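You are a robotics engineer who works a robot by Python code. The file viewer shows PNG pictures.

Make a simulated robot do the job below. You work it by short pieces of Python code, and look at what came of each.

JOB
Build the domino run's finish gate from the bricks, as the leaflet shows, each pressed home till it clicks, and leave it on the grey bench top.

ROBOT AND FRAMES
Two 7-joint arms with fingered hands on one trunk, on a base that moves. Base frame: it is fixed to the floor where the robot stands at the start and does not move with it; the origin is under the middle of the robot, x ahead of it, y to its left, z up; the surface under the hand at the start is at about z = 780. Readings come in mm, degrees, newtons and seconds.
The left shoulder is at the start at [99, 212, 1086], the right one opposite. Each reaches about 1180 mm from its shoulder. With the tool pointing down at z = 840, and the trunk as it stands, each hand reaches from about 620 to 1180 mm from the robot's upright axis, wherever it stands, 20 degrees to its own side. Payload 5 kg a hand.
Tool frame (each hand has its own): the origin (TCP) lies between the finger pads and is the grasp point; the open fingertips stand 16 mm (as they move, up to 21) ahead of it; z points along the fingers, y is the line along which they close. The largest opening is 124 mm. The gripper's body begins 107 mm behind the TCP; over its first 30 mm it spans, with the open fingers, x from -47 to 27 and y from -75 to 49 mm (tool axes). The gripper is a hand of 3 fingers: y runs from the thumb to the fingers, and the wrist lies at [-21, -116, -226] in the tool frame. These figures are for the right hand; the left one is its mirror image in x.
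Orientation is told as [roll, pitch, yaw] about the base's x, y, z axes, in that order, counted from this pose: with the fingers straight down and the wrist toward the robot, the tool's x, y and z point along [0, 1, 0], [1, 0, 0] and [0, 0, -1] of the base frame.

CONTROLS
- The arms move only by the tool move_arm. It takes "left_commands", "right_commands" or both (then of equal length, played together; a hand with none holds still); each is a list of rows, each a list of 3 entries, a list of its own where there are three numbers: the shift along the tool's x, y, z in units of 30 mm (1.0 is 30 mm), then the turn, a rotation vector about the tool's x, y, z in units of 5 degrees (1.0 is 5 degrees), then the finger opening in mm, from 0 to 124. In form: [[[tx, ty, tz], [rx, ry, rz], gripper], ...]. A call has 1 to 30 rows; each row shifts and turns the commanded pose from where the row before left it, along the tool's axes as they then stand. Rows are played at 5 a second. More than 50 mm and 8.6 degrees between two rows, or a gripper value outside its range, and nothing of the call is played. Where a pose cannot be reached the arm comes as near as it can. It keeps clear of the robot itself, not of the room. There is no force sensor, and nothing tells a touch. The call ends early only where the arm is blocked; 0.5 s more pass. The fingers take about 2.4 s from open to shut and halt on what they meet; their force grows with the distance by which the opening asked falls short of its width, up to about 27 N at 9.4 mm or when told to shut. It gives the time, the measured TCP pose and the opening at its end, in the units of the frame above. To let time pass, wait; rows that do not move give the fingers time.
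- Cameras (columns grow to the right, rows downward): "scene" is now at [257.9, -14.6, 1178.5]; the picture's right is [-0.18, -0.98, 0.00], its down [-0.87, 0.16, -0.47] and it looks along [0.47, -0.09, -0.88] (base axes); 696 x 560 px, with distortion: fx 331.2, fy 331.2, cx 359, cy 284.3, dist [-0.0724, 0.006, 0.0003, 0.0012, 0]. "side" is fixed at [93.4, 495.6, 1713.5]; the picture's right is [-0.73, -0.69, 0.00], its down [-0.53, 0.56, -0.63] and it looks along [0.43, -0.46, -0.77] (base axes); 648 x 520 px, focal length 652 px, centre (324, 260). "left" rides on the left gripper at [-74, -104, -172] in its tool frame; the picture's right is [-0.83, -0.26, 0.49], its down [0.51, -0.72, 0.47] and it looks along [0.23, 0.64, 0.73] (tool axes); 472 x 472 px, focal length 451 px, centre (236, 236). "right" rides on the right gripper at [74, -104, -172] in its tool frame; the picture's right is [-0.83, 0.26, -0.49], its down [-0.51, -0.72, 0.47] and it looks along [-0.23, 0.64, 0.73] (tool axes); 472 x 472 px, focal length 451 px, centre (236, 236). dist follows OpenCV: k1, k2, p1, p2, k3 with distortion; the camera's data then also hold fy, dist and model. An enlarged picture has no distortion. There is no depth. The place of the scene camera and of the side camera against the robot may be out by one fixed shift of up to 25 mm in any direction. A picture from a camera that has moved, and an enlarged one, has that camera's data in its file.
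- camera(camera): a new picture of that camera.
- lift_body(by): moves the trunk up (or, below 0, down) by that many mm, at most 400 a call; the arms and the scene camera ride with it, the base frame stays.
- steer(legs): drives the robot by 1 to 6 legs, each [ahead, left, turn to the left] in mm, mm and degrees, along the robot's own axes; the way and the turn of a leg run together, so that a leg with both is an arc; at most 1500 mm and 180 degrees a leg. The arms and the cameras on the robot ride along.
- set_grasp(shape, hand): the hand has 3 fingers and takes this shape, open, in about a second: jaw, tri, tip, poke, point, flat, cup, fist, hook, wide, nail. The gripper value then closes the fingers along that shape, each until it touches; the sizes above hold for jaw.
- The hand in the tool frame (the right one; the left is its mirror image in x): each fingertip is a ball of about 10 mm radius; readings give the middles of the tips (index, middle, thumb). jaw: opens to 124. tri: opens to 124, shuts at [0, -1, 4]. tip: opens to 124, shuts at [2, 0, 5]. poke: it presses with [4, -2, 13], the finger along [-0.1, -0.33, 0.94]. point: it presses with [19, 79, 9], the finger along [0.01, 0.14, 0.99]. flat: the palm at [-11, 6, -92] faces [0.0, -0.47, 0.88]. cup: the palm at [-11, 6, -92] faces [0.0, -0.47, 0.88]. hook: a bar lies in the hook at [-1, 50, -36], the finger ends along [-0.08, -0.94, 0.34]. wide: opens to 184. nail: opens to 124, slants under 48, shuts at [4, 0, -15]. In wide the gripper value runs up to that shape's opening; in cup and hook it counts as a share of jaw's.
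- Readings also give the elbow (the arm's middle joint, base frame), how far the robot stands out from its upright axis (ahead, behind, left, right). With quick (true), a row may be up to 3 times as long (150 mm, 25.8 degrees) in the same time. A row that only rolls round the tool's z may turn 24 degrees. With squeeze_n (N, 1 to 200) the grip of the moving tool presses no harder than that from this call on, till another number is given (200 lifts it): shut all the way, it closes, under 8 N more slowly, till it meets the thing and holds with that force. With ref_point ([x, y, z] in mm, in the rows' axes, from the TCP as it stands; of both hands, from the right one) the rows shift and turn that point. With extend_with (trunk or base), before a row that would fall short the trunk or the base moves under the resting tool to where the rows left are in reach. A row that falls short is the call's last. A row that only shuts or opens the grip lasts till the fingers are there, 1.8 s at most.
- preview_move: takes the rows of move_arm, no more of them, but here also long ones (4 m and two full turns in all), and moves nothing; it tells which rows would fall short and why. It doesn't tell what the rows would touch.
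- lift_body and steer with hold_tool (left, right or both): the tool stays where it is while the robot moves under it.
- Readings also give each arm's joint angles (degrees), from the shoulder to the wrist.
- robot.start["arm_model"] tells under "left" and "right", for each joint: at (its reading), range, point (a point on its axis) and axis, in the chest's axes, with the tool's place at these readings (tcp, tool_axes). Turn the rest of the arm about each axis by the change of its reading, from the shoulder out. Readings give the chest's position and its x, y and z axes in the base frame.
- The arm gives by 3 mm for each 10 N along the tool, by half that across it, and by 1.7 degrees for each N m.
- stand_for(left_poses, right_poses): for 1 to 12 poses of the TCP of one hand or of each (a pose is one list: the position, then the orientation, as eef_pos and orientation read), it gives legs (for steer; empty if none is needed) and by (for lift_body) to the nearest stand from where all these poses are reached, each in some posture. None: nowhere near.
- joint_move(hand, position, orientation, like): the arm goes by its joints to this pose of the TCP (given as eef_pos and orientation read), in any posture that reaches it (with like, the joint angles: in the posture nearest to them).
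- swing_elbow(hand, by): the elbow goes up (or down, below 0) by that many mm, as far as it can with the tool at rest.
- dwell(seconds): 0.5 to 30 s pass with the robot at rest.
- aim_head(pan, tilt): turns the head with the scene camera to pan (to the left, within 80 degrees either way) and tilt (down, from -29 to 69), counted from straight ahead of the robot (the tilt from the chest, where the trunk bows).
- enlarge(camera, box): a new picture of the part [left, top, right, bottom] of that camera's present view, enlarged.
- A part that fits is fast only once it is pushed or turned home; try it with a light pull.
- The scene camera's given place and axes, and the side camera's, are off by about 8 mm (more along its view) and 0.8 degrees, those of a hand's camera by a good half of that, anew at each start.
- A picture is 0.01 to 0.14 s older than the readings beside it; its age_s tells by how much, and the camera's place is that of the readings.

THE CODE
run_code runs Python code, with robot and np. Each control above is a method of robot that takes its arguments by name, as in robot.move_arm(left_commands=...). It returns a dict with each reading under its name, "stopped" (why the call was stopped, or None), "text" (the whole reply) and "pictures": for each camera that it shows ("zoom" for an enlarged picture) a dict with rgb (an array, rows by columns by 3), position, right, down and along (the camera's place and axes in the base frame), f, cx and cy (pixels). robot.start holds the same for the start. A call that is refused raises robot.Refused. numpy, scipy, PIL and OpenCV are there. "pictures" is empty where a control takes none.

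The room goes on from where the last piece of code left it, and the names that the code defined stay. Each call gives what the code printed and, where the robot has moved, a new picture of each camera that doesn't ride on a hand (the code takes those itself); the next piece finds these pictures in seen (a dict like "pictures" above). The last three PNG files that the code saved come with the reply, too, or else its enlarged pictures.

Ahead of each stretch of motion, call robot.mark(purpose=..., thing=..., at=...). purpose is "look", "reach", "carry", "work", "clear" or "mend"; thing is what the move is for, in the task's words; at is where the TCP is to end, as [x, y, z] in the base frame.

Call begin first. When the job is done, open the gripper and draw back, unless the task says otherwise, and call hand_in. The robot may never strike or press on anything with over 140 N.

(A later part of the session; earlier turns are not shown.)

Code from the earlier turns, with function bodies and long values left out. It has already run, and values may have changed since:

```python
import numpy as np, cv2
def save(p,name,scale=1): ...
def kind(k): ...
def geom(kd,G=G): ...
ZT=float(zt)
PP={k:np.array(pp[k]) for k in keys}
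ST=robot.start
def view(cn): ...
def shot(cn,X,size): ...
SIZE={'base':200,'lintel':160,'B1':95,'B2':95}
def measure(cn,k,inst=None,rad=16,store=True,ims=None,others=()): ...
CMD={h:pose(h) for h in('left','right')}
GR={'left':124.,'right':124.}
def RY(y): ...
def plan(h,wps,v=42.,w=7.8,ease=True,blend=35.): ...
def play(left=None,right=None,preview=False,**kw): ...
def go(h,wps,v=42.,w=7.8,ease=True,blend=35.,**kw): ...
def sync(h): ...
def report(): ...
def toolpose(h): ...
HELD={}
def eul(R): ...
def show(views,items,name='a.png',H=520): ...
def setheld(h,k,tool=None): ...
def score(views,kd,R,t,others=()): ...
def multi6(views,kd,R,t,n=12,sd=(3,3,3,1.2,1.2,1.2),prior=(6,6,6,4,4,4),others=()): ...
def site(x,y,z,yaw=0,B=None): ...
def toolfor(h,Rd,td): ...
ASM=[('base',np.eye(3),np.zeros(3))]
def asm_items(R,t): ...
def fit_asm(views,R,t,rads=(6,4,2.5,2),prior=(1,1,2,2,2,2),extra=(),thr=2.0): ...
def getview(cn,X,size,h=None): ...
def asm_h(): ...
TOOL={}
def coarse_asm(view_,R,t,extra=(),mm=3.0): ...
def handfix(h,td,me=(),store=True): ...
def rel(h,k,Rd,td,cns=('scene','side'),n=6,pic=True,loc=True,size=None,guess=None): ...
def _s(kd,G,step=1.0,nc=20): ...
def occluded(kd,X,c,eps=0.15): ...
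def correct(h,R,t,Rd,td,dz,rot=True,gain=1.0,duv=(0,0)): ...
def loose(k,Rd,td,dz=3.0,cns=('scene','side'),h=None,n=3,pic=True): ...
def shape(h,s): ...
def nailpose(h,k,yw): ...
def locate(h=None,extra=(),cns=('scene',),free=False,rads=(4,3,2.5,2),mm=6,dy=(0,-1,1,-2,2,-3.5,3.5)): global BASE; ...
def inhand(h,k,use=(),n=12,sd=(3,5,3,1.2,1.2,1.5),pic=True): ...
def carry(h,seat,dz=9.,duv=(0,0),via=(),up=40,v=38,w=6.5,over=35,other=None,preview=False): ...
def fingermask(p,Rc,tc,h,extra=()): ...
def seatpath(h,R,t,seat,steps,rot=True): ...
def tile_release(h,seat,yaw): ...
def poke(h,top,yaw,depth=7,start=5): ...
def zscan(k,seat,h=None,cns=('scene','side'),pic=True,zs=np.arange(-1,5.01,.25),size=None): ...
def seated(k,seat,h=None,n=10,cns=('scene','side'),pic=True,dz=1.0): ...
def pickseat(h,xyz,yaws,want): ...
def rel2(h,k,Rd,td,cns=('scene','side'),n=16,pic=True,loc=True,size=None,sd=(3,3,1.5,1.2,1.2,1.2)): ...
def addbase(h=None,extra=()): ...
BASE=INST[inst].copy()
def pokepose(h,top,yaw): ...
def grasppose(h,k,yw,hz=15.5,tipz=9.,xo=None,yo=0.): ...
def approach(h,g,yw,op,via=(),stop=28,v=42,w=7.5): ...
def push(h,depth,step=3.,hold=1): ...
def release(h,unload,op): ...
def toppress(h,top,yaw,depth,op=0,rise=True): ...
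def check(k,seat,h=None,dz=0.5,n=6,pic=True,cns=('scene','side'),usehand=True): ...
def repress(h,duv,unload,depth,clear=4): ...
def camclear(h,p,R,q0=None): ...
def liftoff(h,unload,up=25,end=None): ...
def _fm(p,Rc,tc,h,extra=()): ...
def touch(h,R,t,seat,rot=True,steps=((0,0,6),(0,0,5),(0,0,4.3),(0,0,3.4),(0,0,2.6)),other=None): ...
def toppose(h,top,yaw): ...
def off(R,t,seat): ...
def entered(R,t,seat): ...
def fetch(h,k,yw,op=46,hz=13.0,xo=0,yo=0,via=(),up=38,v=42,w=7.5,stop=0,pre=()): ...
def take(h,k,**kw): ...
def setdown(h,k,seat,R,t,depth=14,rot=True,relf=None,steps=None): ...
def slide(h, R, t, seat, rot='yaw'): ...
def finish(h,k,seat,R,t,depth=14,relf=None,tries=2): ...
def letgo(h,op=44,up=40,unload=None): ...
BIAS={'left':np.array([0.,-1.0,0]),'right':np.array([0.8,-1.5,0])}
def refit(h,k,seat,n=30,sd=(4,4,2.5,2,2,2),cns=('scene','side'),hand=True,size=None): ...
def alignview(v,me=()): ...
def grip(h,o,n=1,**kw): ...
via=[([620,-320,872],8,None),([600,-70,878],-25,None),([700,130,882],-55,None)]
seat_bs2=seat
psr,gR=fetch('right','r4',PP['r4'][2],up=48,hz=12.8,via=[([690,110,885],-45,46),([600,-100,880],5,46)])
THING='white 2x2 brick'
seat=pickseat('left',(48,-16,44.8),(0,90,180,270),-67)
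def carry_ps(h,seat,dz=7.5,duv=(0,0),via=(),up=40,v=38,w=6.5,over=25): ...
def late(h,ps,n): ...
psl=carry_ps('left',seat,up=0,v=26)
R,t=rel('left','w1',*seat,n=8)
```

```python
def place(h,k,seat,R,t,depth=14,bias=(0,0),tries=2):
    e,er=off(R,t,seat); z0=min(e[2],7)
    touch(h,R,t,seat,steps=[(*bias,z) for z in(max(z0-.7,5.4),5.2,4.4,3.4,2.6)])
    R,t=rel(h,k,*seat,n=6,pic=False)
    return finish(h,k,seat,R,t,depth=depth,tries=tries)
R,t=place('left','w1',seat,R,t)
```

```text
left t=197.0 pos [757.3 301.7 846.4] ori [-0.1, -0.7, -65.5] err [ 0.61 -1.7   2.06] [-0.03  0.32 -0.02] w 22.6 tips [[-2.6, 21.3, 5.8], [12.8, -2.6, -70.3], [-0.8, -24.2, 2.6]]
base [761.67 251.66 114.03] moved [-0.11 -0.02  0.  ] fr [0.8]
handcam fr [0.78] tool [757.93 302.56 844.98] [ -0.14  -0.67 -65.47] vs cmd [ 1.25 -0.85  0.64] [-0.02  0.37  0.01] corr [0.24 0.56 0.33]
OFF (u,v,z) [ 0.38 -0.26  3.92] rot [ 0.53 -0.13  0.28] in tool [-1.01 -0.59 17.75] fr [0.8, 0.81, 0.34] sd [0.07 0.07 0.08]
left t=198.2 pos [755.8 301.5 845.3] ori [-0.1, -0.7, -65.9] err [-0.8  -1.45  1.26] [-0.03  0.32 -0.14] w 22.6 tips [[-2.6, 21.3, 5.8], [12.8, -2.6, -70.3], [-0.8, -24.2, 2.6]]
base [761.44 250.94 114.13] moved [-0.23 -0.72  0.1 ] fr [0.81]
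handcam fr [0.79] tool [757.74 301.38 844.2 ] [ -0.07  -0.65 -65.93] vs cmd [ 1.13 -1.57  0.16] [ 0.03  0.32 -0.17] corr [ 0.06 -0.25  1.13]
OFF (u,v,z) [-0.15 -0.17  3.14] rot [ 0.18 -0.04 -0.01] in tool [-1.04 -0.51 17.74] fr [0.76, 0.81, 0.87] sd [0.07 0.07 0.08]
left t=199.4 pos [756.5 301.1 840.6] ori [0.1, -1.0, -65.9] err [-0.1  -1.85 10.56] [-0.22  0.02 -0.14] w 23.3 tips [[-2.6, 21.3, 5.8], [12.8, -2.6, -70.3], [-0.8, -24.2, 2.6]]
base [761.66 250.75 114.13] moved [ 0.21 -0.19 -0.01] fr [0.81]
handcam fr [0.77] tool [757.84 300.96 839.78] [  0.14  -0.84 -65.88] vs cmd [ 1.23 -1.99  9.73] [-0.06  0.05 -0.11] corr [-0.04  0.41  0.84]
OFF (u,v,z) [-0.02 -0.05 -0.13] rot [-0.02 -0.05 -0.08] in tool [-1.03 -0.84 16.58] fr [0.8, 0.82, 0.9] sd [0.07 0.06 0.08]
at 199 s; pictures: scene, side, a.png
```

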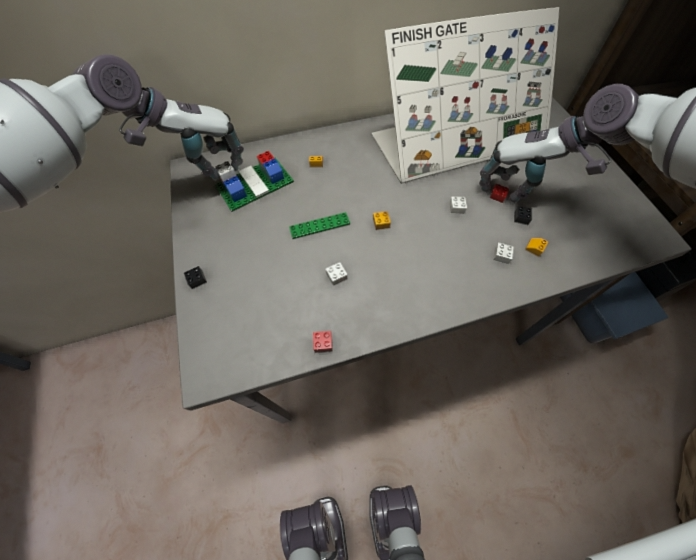

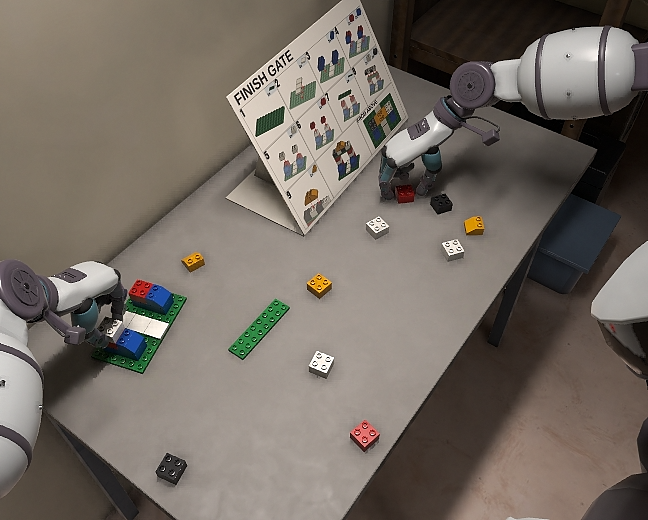

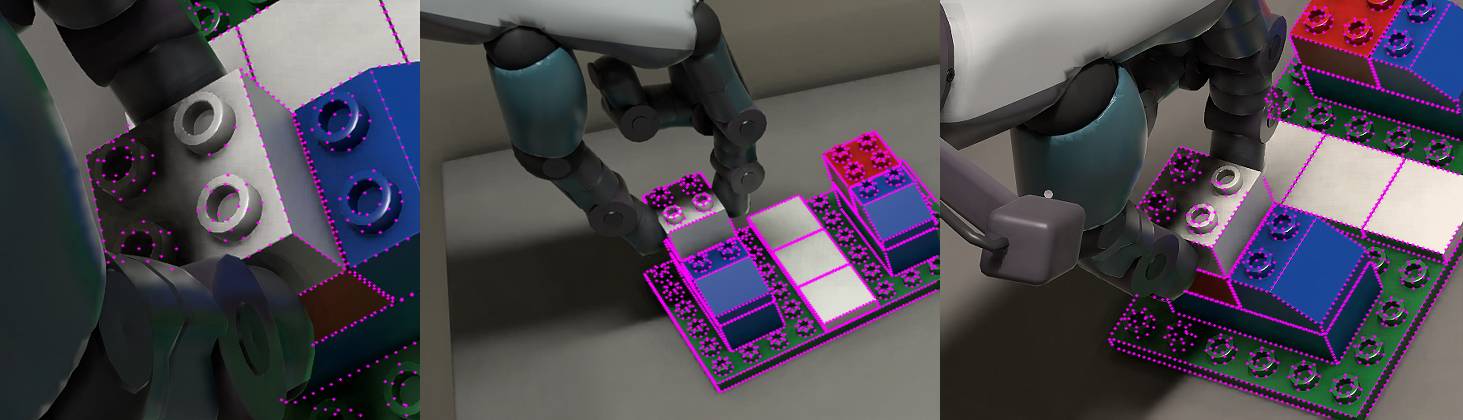

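```python
BIAS['left']=np.array([0.5,-1.2,0])
letgo('left',up=0); ASM.append(('w1',*seat))
ps,g=fetch('left','w2',PP['w2'][2]-90,up=40,hz=12.8,xo=-1)
robot.mark(purpose='reach',thing=THING,at=g.round(1).tolist()); play(left=ps)
def take2(kl,kr):
    for h,k in(('left',kl),('right',kr)): setheld(h,k,(CMD[h][0]+BIAS[h],CMD[h][1]))
    play(left=[(*CMD['left'],0)],right=[(*CMD['right'],0)])
    if max(ST['left_width'],ST['right_width'])>31: play(left=[(*CMD['left'],0)]*2,right=[(*CMD['right'],0)]*2)
    for h,k in(('left',kl),('right',kr)): inhand(h,k,n=8,sd=(1,1,2,1,1,1),pic=False)
take2('w2','r4')
locate(cns=('side',))
seat=pickseat('left',(-48,-16,44.8),(0,90,180,270),-67)
play(left=carry_ps('left',seat,up=55,v=38))
R,t=rel('left','w2',*seat,n=10)
```

```text
left t=201.5 pos [756.8 299.9 839.5] ori [-0.1, -0.7, -66.0] err [ 0.2  -3.05  0.02] [-0.03  0.32 -0.24] w 42.8 tips [[-0.1, 31.6, 6.2], [14.0, -5.6, -58.0], [-0.7, -33.4, 3.4]]
left t=205.4 pos [481.   96.5 796.9] ori [-0.1, 0.1, -71.8] err [-0.34 -0.94  1.39] [ 0.06  0.13 -0.11] w 46.0 tips [[-0.9, 32.5, 5.4], [14.0, -5.6, -58.0], [-0.2, -33.8, 2.8]]
left t=207.2 pos [481.   96.6 797. ] ori [-0.1, 0.1, -71.8] err [-0.34 -0.84  1.49] [ 0.06  0.13 -0.11] w 23.7 tips [[-1.8, 19.2, 5.1], [12.8, -4.4, -65.8], [1.1, -25.9, 3.6]]
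right t=207.2 pos [ 627.1 -302.7  795.6] ori [-0.3, 0.0, 51.7] err [ 0.79 -1.39  0.09] [-0.19 -0.24 -0.13] w 26.4 tips [[4.2, 21.8, 4.8], [-11.3, -4.1, -65.1], [-0.7, -23.1, 2.7]]
held w2 [480.28  97.42 778.65] [ 3.52  0.46 17.44] in tool [-0.69 -1.62 17.67] {'sd': array([0.33, 0.19, 0.17, 0.19, 0.2 , 0.31]), 'fr': [0.5], 's': array([3.35])}
held r4 [ 626.31 -301.99  779.6 ] [ 0.23  0.78 57.08] in tool [ 1.89 -0.2  17.03] {'sd': array([0.21, 0.17, 0.13, 0.23, 0.13, 0.31]), 'fr': [0.77], 's': array([4.67])}
base [761.61 250.65 114.1 ] moved [-0.05 -0.1  -0.03] fr [0.89]
left t=211.1 pos [796.1 211.2 848.2] ori [0.0, -3.0, -65.2] err [-0.13 -2.74 -0.35] [ 0.21  0.5  -0.1 ] w 23.6 tips [[-1.8, 19.2, 5.1], [12.2, -2.5, -70.7], [1.1, -24.4, 2.6]]
base [761.66 250.67 114.12] moved [0.06 0.02 0.02] fr [0.8]
handcam fr [0.8] tool [796.83 212.12 847.14] [  0.08  -3.1  -65.28] vs cmd [ 0.61 -1.82 -1.42] [ 0.15  0.39 -0.17] corr [ 0.33  0.04 -0.75]
OFF (u,v,z) [-1.17  0.2   5.67] rot [-0.24  3.19 -1.55] in tool [-0.56 -1.38 18.1 ] fr [0.8, 0.89, 0.94] sd [0.07 0.06 0.08]
at 211 s; pictures: scene, side, a.png
```

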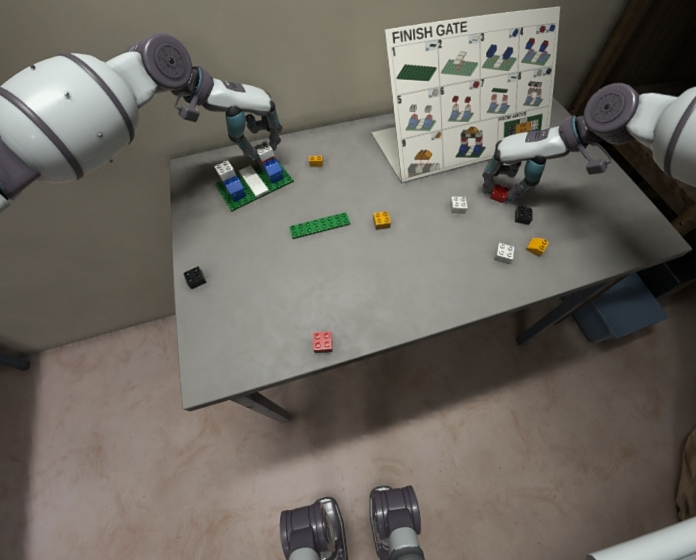

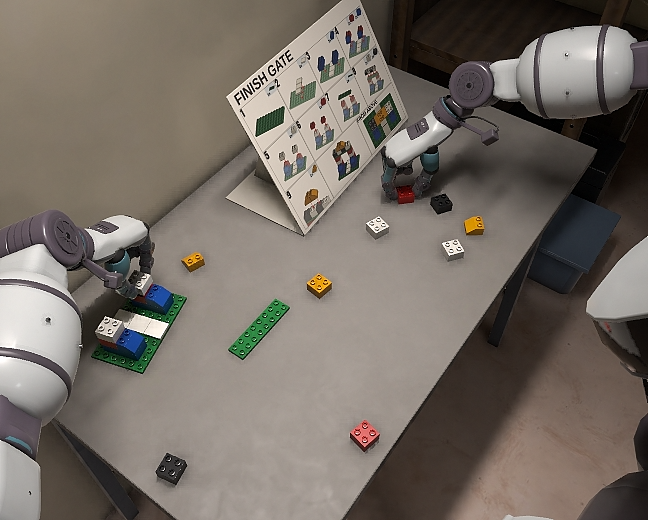

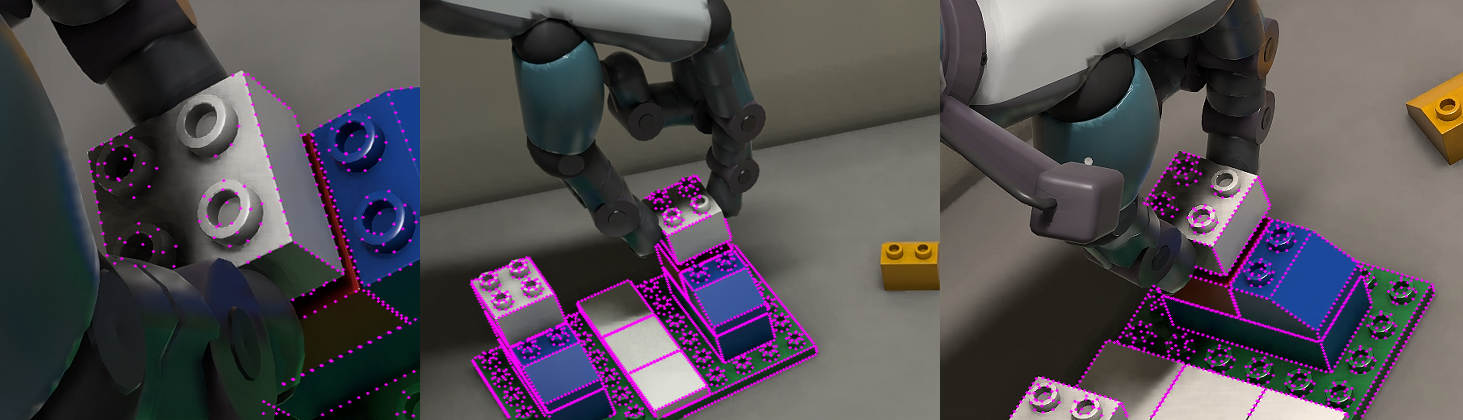

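```python
R,t=place('left','w2',seat,R,t)
```

```text
left t=212.4 pos [797.8 211.5 847.6] ori [0.1, -0.2, -63.8] err [ 1.38 -2.72  2.17] [-0.04  0.1  -0.23] w 23.6 tips [[-1.8, 19.2, 5.1], [11.7, -2.0, -70.4], [0.0, -25.3, 3.3]]
base [761.57 250.64 114.11] moved [-0.09 -0.03 -0.01] fr [0.81]
handcam fr [0.83] tool [798.   212.04 845.35] [  0.1   -0.09 -63.86] vs cmd [ 1.57 -2.19 -0.07] [ 0.06  0.16 -0.29] corr [-0.46 -0.84 -0.31]
OFF (u,v,z) [-0.76 -0.65  4.03] rot [0.04 0.18 0.38] in tool [-0.82 -1.41 18.  ] fr [0.8, 0.86, 0.89] sd [0.07 0.06 0.09]
left t=213.2 pos [796.9 211.7 846. ] ori [0.1, -0.2, -63.8] err [ 1.38 -2.94  0.87] [-0.04  0.1   0.15] w 23.6 tips [[-1.8, 19.2, 5.1], [11.7, -2.0, -70.4], [0.0, -25.3, 3.3]]
base [761.45 250.99 114.26] moved [-0.12  0.35  0.15] fr [0.8]
handcam fr [0.8] tool [797.01 212.91 844.63] [  0.15  -0.13 -63.79] vs cmd [ 1.5  -1.73 -0.5 ] [0.04 0.09 0.16] corr [-0.68  0.42  1.09]
OFF (u,v,z) [ 0.06 -0.14  3.35] rot [-0.54  0.11  0.04] in tool [-0.64 -1.46 17.96] fr [0.79, 0.88, 0.89] sd [0.07 0.06 0.09]
left t=214.3 pos [796.1 211.6 840.3] ori [0.2, -0.4, -63.8] err [ 0.58 -3.04  9.17] [-0.18 -0.07  0.15] w 24.3 tips [[-1.8, 19.2, 5.1], [11.7, -2.0, -70.4], [0.0, -25.3, 3.3]]
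base [761.49 251.   114.23] moved [ 0.04  0.01 -0.03] fr [0.82]
handcam fr [0.8] tool [797.08 212.79 840.15] [  0.36  -0.26 -63.8 ] vs cmd [ 1.56 -1.86  9.02] [ 0.02 -0.16  0.15] corr [ 0.1   0.07 -0.67]
OFF (u,v,z) [ 0.05 -0.08 -0.17] rot [-0.02 -0.12 -0.06] in tool [-0.75 -1.6  16.99] fr [0.85, 0.82, 0.92] sd [0.08 0.07 0.1 ]
at 214 s; pictures: scene, side, a.png
```

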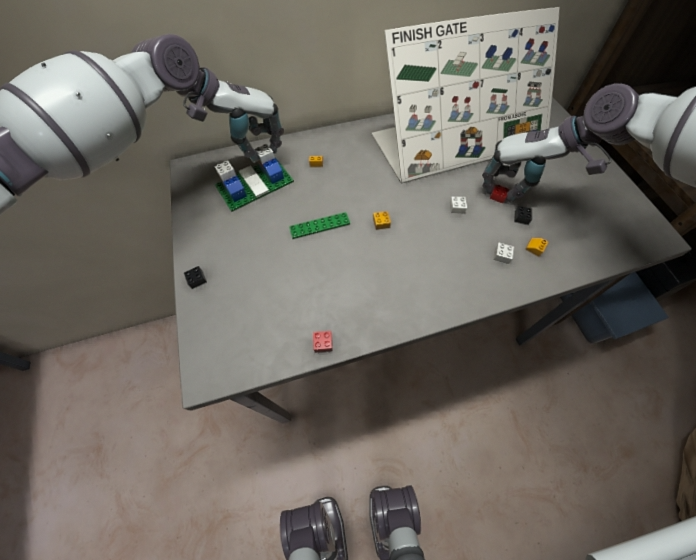

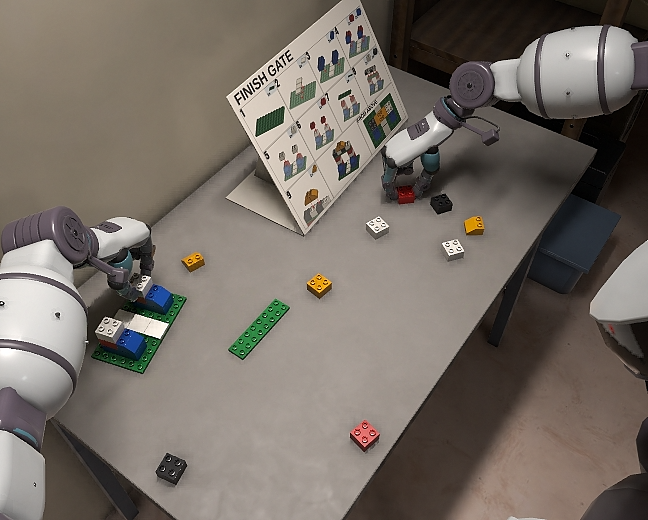

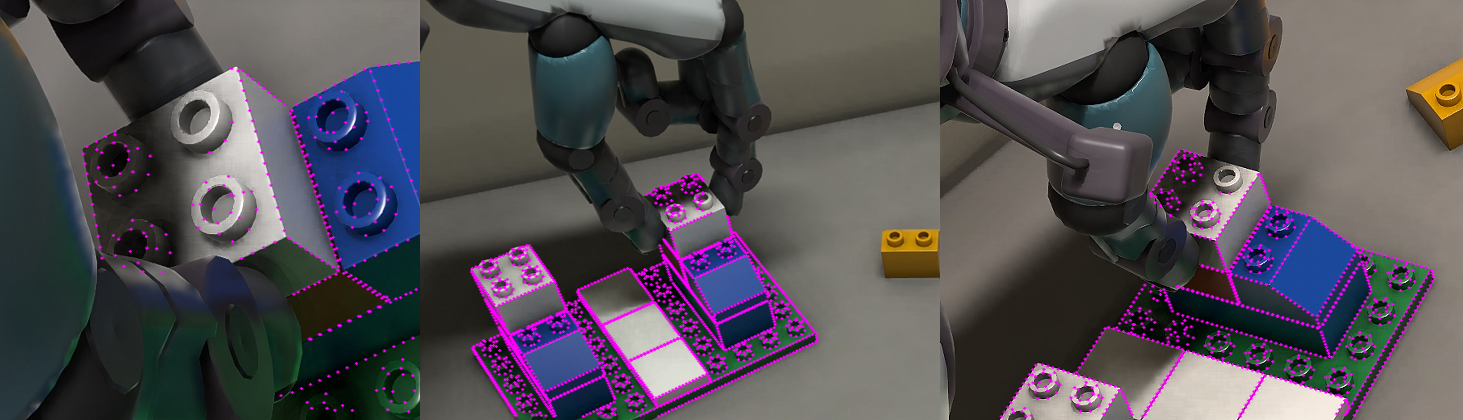

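```python
def inhand(h,k,n=6,sd=(.3,.3,2,1,1,1),pic=False,prior=(.4,.4,6,3,3,1.5)):
    tp,tR=toolpose(h); R,t=tR@HELD[h][0],tp+tR@HELD[h][1]; kd=kind(k)
    V=[getview(h,t+[0,0,geom(kd)[3]/2],SIZE.get(k,70),h)]
    R,t,info=multi6(V,kd,R,t,n=n,sd=(.2,.2,*sd[2:]),prior=prior); HELD[h]=(tR.T@R,tR.T@(t-tp))
    print('held',k,t,eul(R),'in tool',HELD[h][1],info['fr'])
    if pic: show(V,[(kd,R,t)],H=420)
    return R,t
letgo('left',up=0); ASM.append(('w2',*seat))
THING='red 2x2 brick'
psl,gL=fetch('left','r3',PP['r3'][2]-180,up=42,hz=12.8,xo=-1)
seat=pickseat('right',(-48,-16,64.0),(0,90,180,270),23)
psr=carry_ps('right',seat,dz=8.5,up=50,via=[([600,-90,885],35,None),([690,110,905],25,None)],v=42)
psr=late('right',psr,len(psr)+5); print(len(psl),len(psr))
print(play(left=psl,right=psr,preview=True))
play(left=psl,right=psr)
R,t=rel('right','r4',*seat,n=10)
```

```text
left t=216.2 pos [796.1 211.7 839.9] ori [0.0, -0.2, -63.9] err [ 0.58 -2.94  0.05] [-0.09  0.19  0.05] w 44.9 tips [[0.5, 32.1, 4.9], [11.5, -5.6, -57.9], [-0.9, -33.1, 3.2]]
20 27
every row is in reach
left fingertips at the last pose, as now bent (base frame): [[347.0, 109.0, 792.0], [363.0, 144.0, 855.0], [353.0, 174.0, 794.0]]
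right fingertips at the last pose, as now bent (base frame): [[816.0, 223.0, 864.0], [797.0, 201.0, 940.0], [773.0, 208.0, 866.0]]
left t=221.9 pos [350.9 139.9 797.4] ori [-0.2, 0.0, -95.4] err [ 0.81 -1.77  1.89] [ 0.02  0.2  -0.21] w 45.2 tips [[0.5, 32.1, 4.9], [12.2, -4.3, -56.9], [-0.2, -34.6, 3.6]]
right t=221.9 pos [796.8 211.1 867.9] ori [-0.2, -0.9, 19.0] err [ 1.02 -2.08 -0.16] [ 0.29 -0.08  0.01] w 26.0 tips [[4.2, 21.8, 4.8], [-12.5, -1.5, -71.1], [3.0, -23.2, 3.2]]
base [761.51 250.67 114.29] moved [ 0.02 -0.34  0.07] fr [0.8]
handcam fr [0.81] tool [797.14 211.46 868.2 ] [-0.4  -0.82 18.96] vs cmd [ 1.36 -1.72  0.15] [ 0.07 -0.07 -0.03] corr [-0.88 -0.24 -0.19]
OFF (u,v,z) [ 0.85 -0.71  8.61] rot [ 0.27 -1.3  -4.58] in tool [ 3.38 -0.18 17.06] fr [0.73, 0.73, 0.88] sd [0.15 0.05 0.17]
at 222 s; pictures: scene, side, a.png
```

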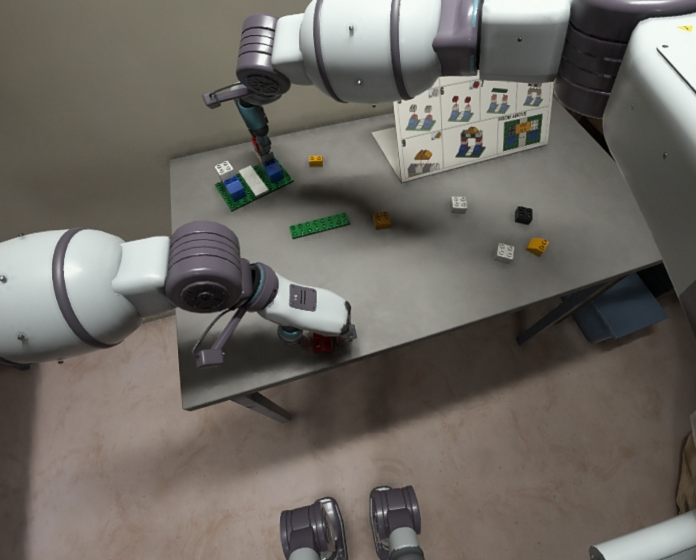

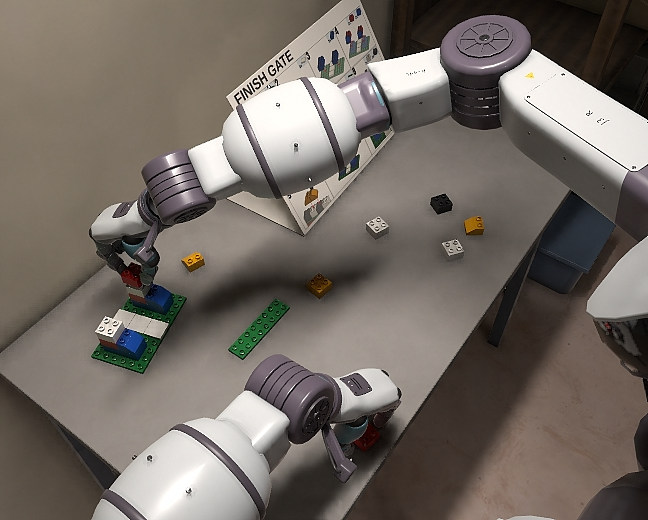

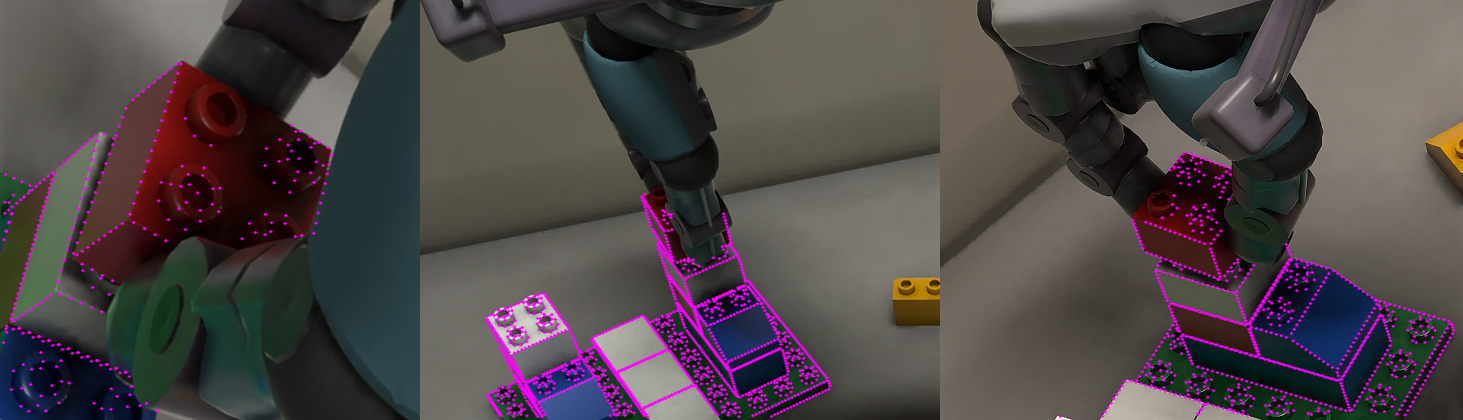

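```python
R,t=place('right','r4',seat,R,t)
```

```text
right t=223.1 pos [795.2 211.5 862.6] ori [-1.8, -1.1, 23.4] err [-0.28 -1.01  0.48] [-0.05 -0.06 -0.2 ] w 26.1 tips [[4.2, 21.8, 4.8], [-12.5, -1.5, -71.1], [3.0, -23.2, 3.2]]
base [761.56 250.44 114.26] moved [ 0.05 -0.23 -0.03] fr [0.81]
handcam fr [0.82] tool [796.63 210.55 863.44] [-2.03 -1.21 23.49] vs cmd [ 1.15 -1.96  1.32] [-0.22 -0.26 -0.11] corr [-0.23 -0.74  0.55]
OFF (u,v,z) [0.01 0.05 3.45] rot [-0.02  0.05 -0.31] in tool [ 3.4  -0.04 17.37] fr [0.68, 0.73, 0.9] sd [0.14 0.05 0.16]
right t=224.4 pos [796.2 211.9 859.2] ori [-2.0, -1.6, 23.3] err [ 0.72 -0.61 11.08] [-0.04 -0.6  -0.3 ] w 26.6 tips [[3.1, 22.5, 4.7], [-12.5, -1.5, -71.1], [3.0, -23.2, 3.2]]
base [761.66 250.39 114.3 ] moved [ 0.1  -0.05  0.03] fr [0.8]
handcam fr [0.84] tool [796.52 210.72 859.04] [-1.97 -1.46 23.42] vs cmd [ 1.04 -1.79 10.93] [-0.07 -0.46 -0.18] corr [ 0.82 -1.19 -0.44]
OFF (u,v,z) [-0.06 -0.11 -0.01] rot [ 0.13  0.25 -0.25] in tool [ 3.02  0.19 16.46] fr [0.69, 0.82, 0.89] sd [0.15 0.05 0.17]
at 224 s; pictures: scene, side, a.png
```

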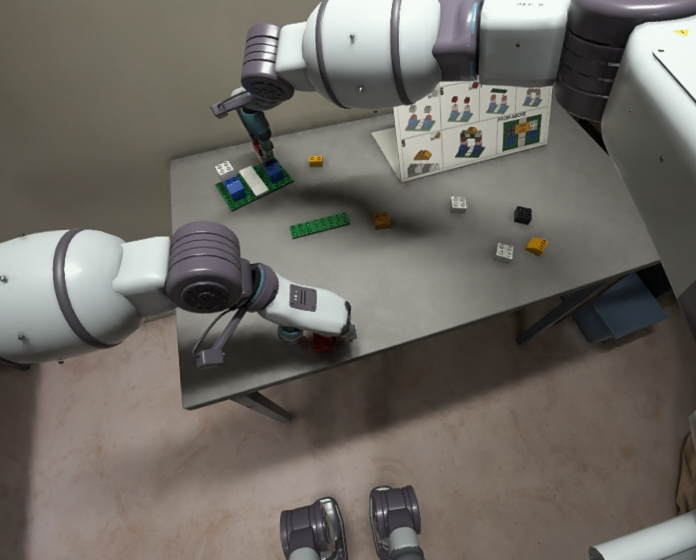

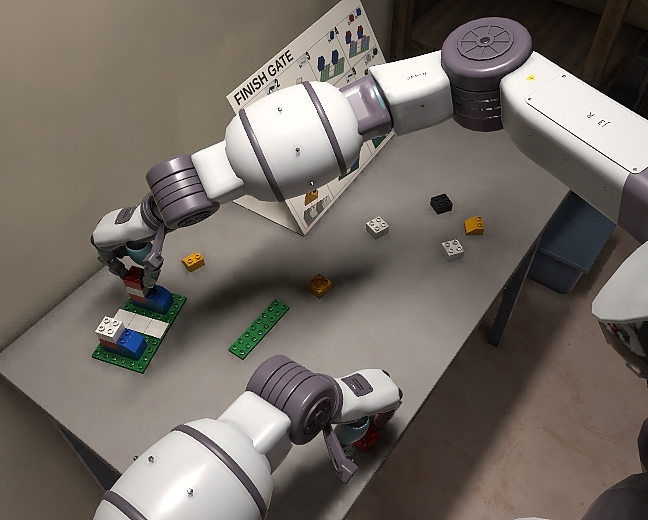

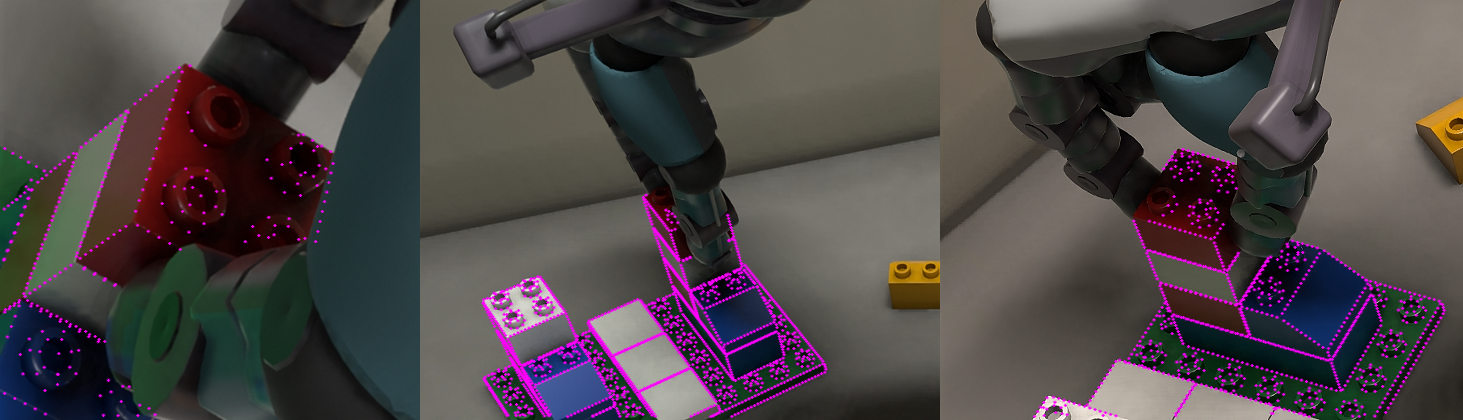

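```python
ASM.append(('r4',*seat))
p0,R0c=CMD['right']; un=TOOL['right'][0][2]-p0[2]-0.3
robot.mark(purpose='clear',thing=THING,at=(p0+[0,0,un+40]).round(1).tolist())
play(right=[(p0+[0,0,un/2],R0c,0),(p0+[0,0,un],R0c,0)])
setheld('left','r3',(CMD['left'][0]+BIAS['left'],CMD['left'][1]))
play(right=[(*CMD['right'],44)],left=[(*CMD['left'],0)])
if ST['left_width']>31: grip('left',0,n=2)
inhand('left','r3')
psr,gR=fetch('right','w3',PP['w3'][2]-90,up=42,hz=12.8,xo=2,via=[([680,70,905],12,46)])
seat=pickseat('left',(48,-16,64.0),(0,90,180,270),-67)
psl=carry_ps('left',seat,dz=8.5,up=55,via=[([560,290,905],-80,None)],v=38); psl=late('left',psl,len(psl)+3)
print(len(psl),len(psr),ST['right_width'])
play(left=psl,right=psr)
R,t=rel('left','r3',*seat,n=10)
```

```text
right t=225.2 pos [795.6 211.9 859.5] ori [-1.8, -1.1, 23.2] err [ 0.12 -0.61  0.76] [-0.05 -0.06 -0.4 ] w 26.3 tips [[3.1, 22.5, 4.7], [-12.5, -1.5, -71.1], [0.5, -23.3, 2.8]]
left t=226.9 pos [351.3 140.4 797.2] ori [-0.2, 0.0, -95.4] err [ 1.21 -1.27  1.69] [ 0.02  0.2  -0.21] w 25.1 tips [[-2.3, 19.7, 4.8], [12.3, -4.6, -66.0], [1.5, -25.1, 2.3]]
right t=226.9 pos [795.8 211.8 859.2] ori [-1.8, -1.1, 23.3] err [ 0.32 -0.71  0.46] [-0.05 -0.06 -0.3 ] w 44.2 tips [[1.4, 32.0, 5.5], [-11.8, -4.3, -57.0], [0.7, -32.6, 3.2]]
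held r3 [350.02 142.94 779.06] [ 0.15 -0.19 82.2 ] in tool [-1.73 -1.04 18.16] [0.63]
23 20 44.2
left t=231.8 pos [759.6 298.8 869. ] ori [0.2, 0.2, -63.8] err [ 1.51 -2.56 -0.18] [ 0.11  0.07 -0.4 ] w 24.3 tips [[-2.1, 21.8, 4.8], [12.1, -2.8, -71.0], [-1.4, -24.1, 3.5]]
right t=231.8 pos [ 607.4 -196.6  795.9] ori [-0.1, 0.1, -12.3] err [ 0.62 -0.95  0.39] [-0.08  0.12 -0.14] w 45.7 tips [[1.4, 33.8, 4.5], [-11.8, -4.3, -57.0], [0.0, -34.8, 2.9]]
base [762.96 249.16 114.75] moved [ 1.3  -1.23  0.46] fr [0.82]
handcam fr [0.8] tool [760.32 299.85 868.59] [  0.17   0.37 -63.75] vs cmd [ 2.23 -1.51 -0.59] [ 0.26  0.18 -0.35] corr [0.58 0.9  1.02]
OFF (u,v,z) [-0.23 -0.19  7.97] rot [ 0.03 -0.89  2.34] in tool [-2.67 -0.58 18.1 ] fr [0.78, 0.83, 0.9] sd [0.07 0.06 0.08]
at 232 s; pictures: scene, side, a.png
```

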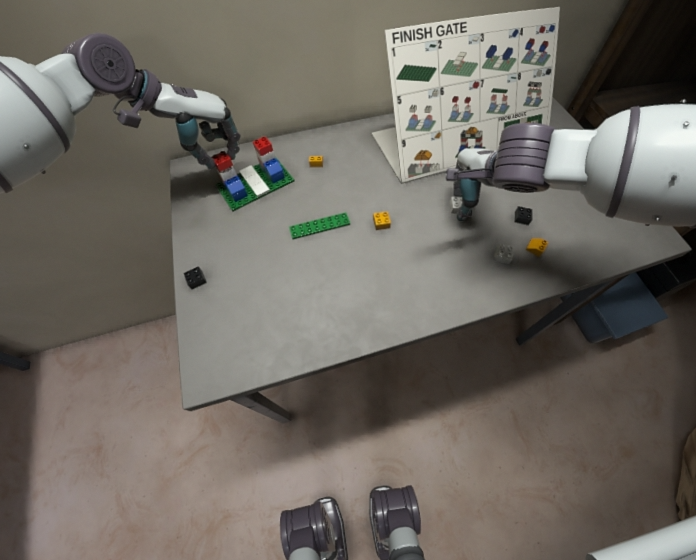

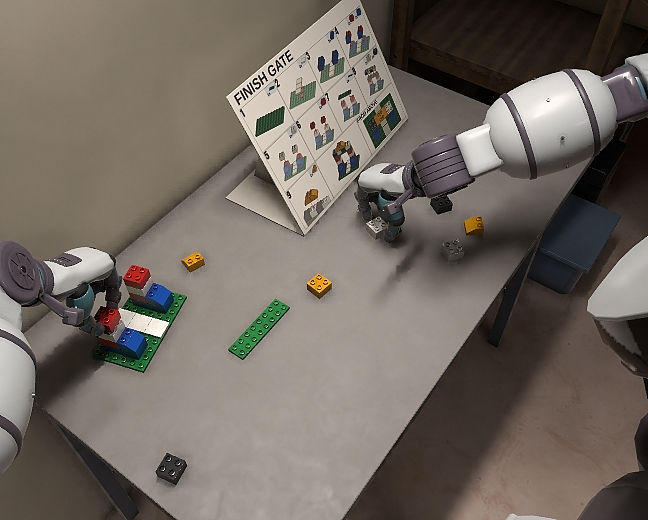

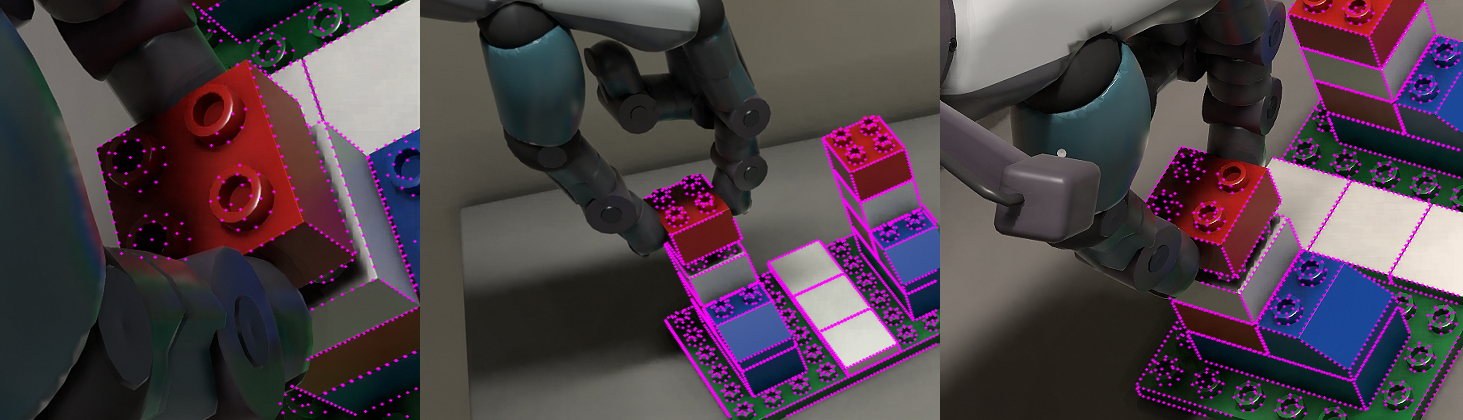

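```python
R,t=place('left','r3',seat,R,t,bias=(-.15,-.3))
```

```text
left t=233.2 pos [759.2 299.3 864.8] ori [-0.1, -0.8, -65.8] err [ 1.14 -2.32  0.98] [-0.11  0.31 -0.07] w 24.3 tips [[-2.1, 21.8, 4.8], [12.1, -2.8, -71.0], [-1.4, -24.1, 3.5]]
base [762.96 248.83 114.7 ] moved [ 0.   -0.33 -0.05] fr [0.82]
handcam fr [0.82] tool [760.   299.89 863.8 ] [ -0.01  -0.73 -65.76] vs cmd [ 1.94 -1.73 -0.03] [-0.01  0.26 -0.02] corr [0.59 0.32 1.17]
OFF (u,v,z) [ 0.08 -0.04  3.29] rot [0.36 0.03 0.01] in tool [-2.62 -0.65 17.99] fr [0.71, 0.8, 0.91] sd [0.07 0.06 0.08]
left t=234.3 pos [758.9 300.3 859.7] ori [0.3, -0.9, -65.6] err [ 0.84 -1.32  9.88] [-0.04 -0.1   0.14] w 24.4 tips [[-2.1, 21.8, 4.8], [12.1, -2.8, -71.0], [-0.1, -23.8, 3.0]]
base [762.88 248.83 114.71] moved [-0.07  0.    0.  ] fr [0.81]
handcam fr [0.8] tool [759.45 299.67 859.39] [  0.32  -0.97 -65.56] vs cmd [ 1.4  -1.95  9.57] [-0.09 -0.14  0.18] corr [0.36 0.75 0.33]
OFF (u,v,z) [ 0.1  -0.04  0.01] rot [-0.27 -0.13 -0.26] in tool [-2.19 -0.76 16.85] fr [0.78, 0.86, 0.88] sd [0.06 0.06 0.08]
at 234 s; pictures: scene, side, a.png
```

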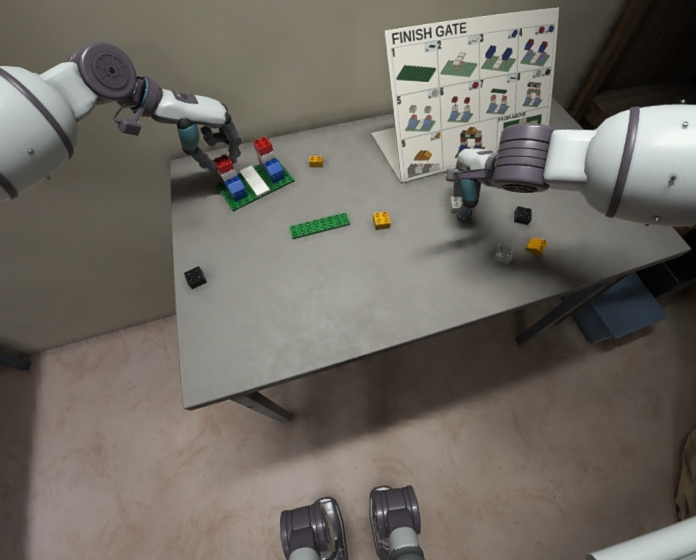

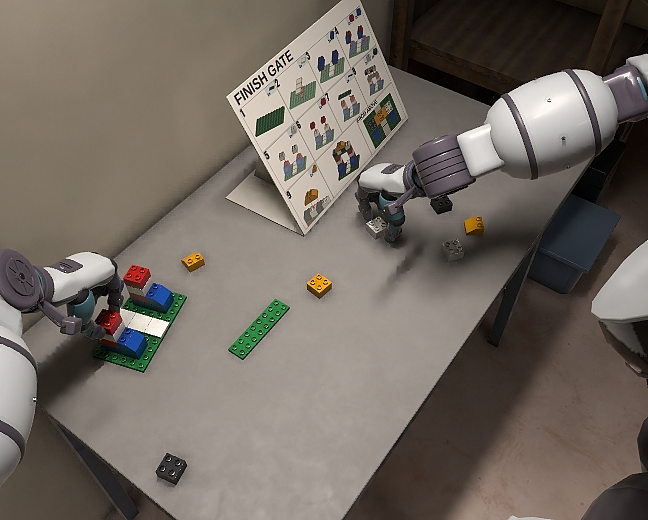

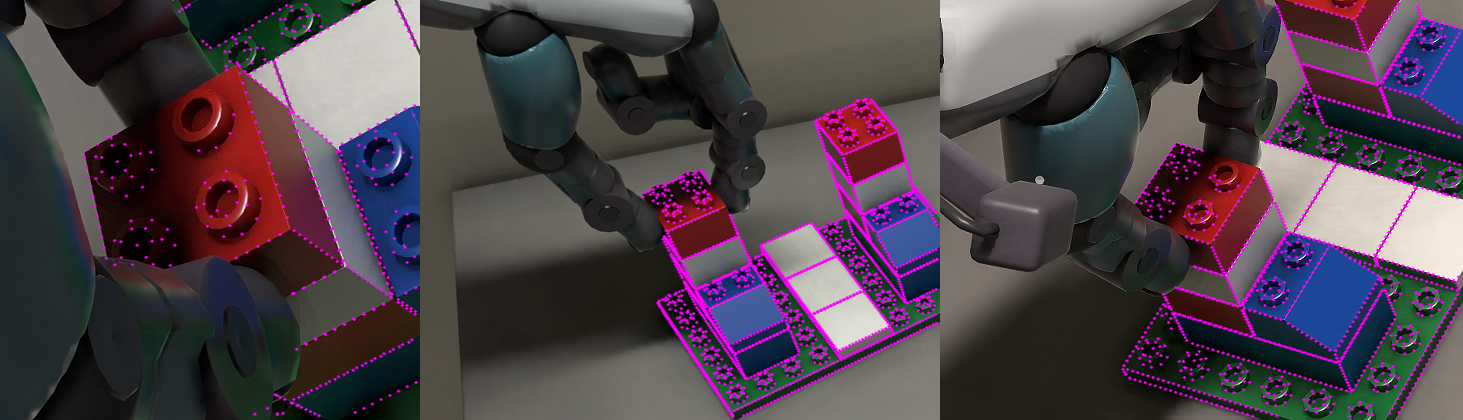

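```python
BIAS['left']=np.array([1.0,-1.4,0])
ASM.append(('r3',*seat)); letgo('left',up=0)
p0=CMD['left'][0]; robot.mark(purpose='clear',thing=THING,at=[690,240,905])
go('left',[(p0+[0,0,42],None,None),([690,240,905],-42,None)],v=34,blend=16)
THING='green 2x8 plate'
yw=PP['lintel'][2]-90; g=np.r_[PP['lintel'][:2],ZT+15.4]+RY(yw)@np.array([8.,0,0])-BIAS['left']*.7
robot.mark(purpose='reach',thing=THING,at=g.round(1).tolist())
shape('left','tri')
ps=plan('left',[(g+[0,8,70],yw,48),(g+[0,0,34],yw,46)],v=30,blend=20)+[(g+[0,0,d],RY(yw),46) for d in(24,14,6,1.5,0)]
print(play(left=ps,preview=True)); play(left=ps)
measure('left','lintel',rad=24,store=False); print(toolpose('left')[0]-CMD['left'][0])
e,er=check('r3',seat,dz=0,n=3,pic=False)
save(view('left'),'a.png'); save(shot('side',g,120),'b.png')
```

```text
left t=236.3 pos [760.2 299.4 858.9] ori [-0.1, -0.8, -65.8] err [ 2.14 -2.22 -0.19] [-0.11  0.31 -0.07] w 45.6 tips [[-0.9, 32.0, 5.1], [13.3, -4.1, -55.9], [0.5, -33.3, 3.2]]
left t=238.0 pos [691.8 238.9 904.5] ori [-0.2, 0.0, -42.1] err [ 1.8 -1.1 -0.5] [-0.15  0.13 -0.1 ] w 45.6 tips [[-0.9, 32.0, 5.1], [13.0, -5.8, -56.7], [0.5, -33.3, 3.2]]
every row is in reach
left fingertips at the last pose, as now bent (base frame): [[679.0, 119.0, 790.0], [673.0, 143.0, 789.0], [536.0, 112.0, 793.0]]
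left t=241.9 pos [605.8 121.  795.7] ori [-0.1, 0.1, 7.5] err [-1.73 -1.92  1.79] [-0.11  0.09 -0.12] w 47.0 tips [[-12.3, 31.4, 4.6], [12.4, 33.2, 5.0], [-0.8, -33.8, 2.8]]
left lintel score 6.1 d [-2.46 -0.59 -0.07] dz -1.1 e 0.27 fr 0.70
[-1.93 -2.48 -0.08]
base [763.24 249.17 114.62] moved [ 0.36  0.34 -0.09] fr [0.14]
SEAT r3 off [0.09 0.86 0.57] rot [-0.1  -0.03 -0.17] fr [0.19, 0.95]
at 242 s; pictures: scene, side, a.png, b.png
```

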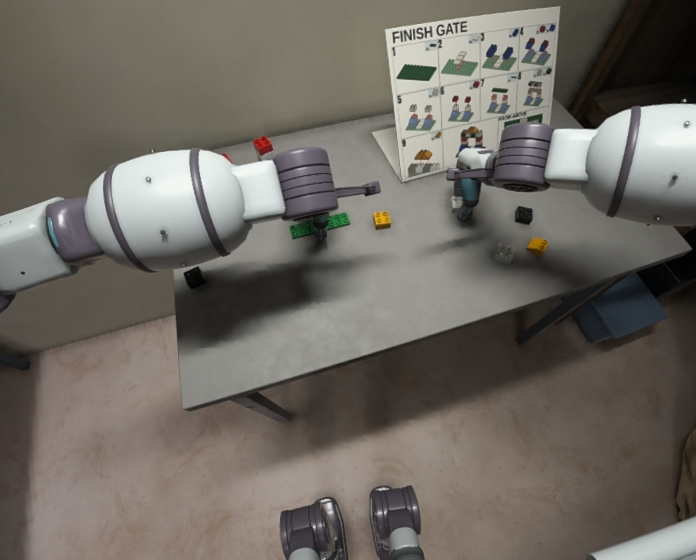

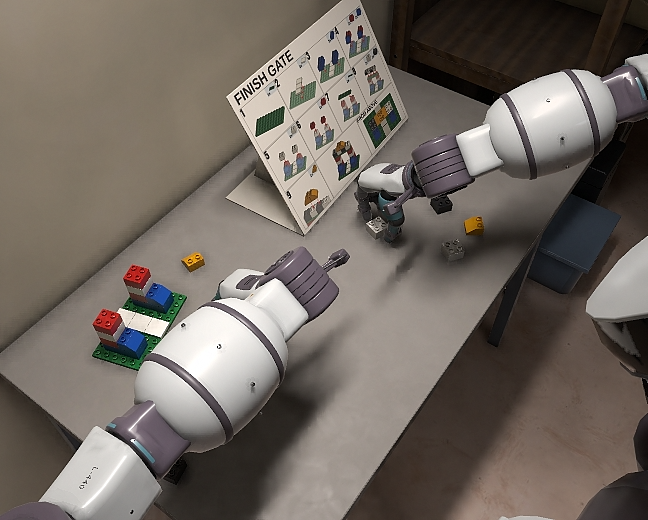

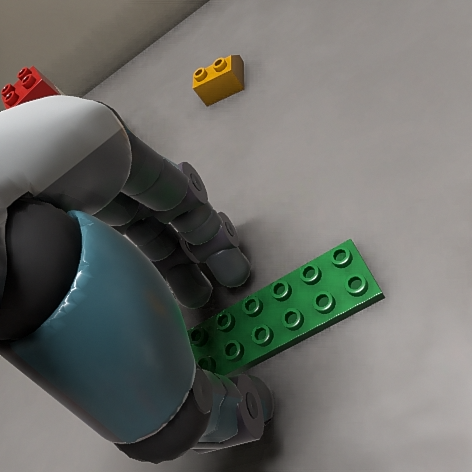

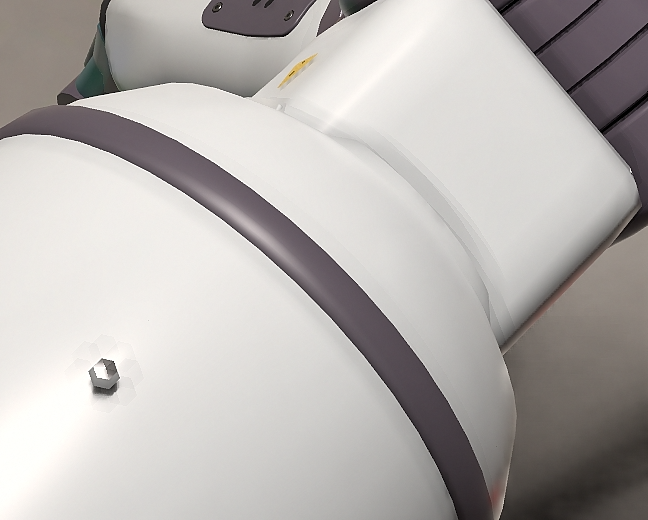

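```python
_loc=locate
def locate(h=None,extra=(),cns=('scene',),**kw):
    global BASE
    old=BASE.copy(); RB_,tB=site(0,0,0); best=None
    for c in ([cns] if len(cns)>1 else [cns,('side',) if cns[0]=='scene' else ('scene',)]):
        BASE=old.copy(); V,R,t=_loc(h,extra,c,**kw); fr=max(fit_asm(V,R,t,rads=(2,),prior=(.001,.001,2,3,3,.001),extra=extra)[2])
        if best is None or fr>best[0]: best=(fr,BASE.copy(),V,R,t)
        if fr>0.62: break
    BASE=best[1] if best[0]>0.35 else old
    return best[2:]
BASE=np.array([762.88,248.83,114.71]); locate(cns=('side',))
p0,R0c=CMD['left']; p1=p0+[-0.5,0,-1.2]
play(left=[(p1,R0c,46)])
setheld('left','lintel',(p1+[0.3,-1.9,1.5],R0c))
play(left=[(p1,R0c,0)],squeeze_n=16)
if ST['left_width']>31: grip('left',0,n=2,squeeze_n=16)
robot.mark(purpose='carry',thing=THING,at=(site(0,-16,83.2+16)[1]).round(1).tolist())
play(left=[(p1+[0,0,d],R0c,0) for d in(5,13,21)])
R,t=inhand('left','lintel',n=10,sd=(1,1,2,1.5,1.5,1.5),prior=(6,6,6,3,3,3),pic=True)
```

```text
base [762.95 248.71 114.69] moved [ 0.07 -0.12 -0.02] fr [0.85]
left t=242.5 pos [605.8 121.  795.6] ori [-0.1, 0.1, 7.6] err [-1.23 -1.92  2.89] [-0.11  0.09 -0.02] w 47.1 tips [[-12.6, 31.9, 5.2], [12.4, 33.2, 5.0], [-0.8, -33.8, 2.8]]
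left t=243.3 pos [605.7 121.8 795.7] ori [-0.2, 0.2, 7.5] err [-1.33 -1.12  2.99] [-0.22  0.17 -0.12] w 37.0 tips [[-13.2, 25.8, 4.6], [12.3, 25.8, 4.4], [-0.3, -31.1, 3.3]]
left t=244.2 pos [606.1 122.  795.9] ori [-0.2, 0.2, 7.5] err [-0.93 -0.92  3.19] [-0.22  0.17 -0.12] w 22.5 tips [[-12.8, 18.4, 5.3], [12.3, 19.4, 4.9], [0.5, -24.6, 4.5]]
left t=245.4 pos [606.  122.5 813.6] ori [-0.1, 0.1, 7.5] err [-1.03 -0.42 -0.11] [-0.11  0.09 -0.12] w 12.9 tips [[-11.6, 13.1, 4.9], [11.8, 13.8, 4.7], [-0.1, -18.4, 3.3]]
held lintel [610.42 115.97 798.54] [ 4.03 -3.14 94.51] in tool [-7.51  2.6  14.16] [0.22]
at 245 s; pictures: scene, side, a.png
```

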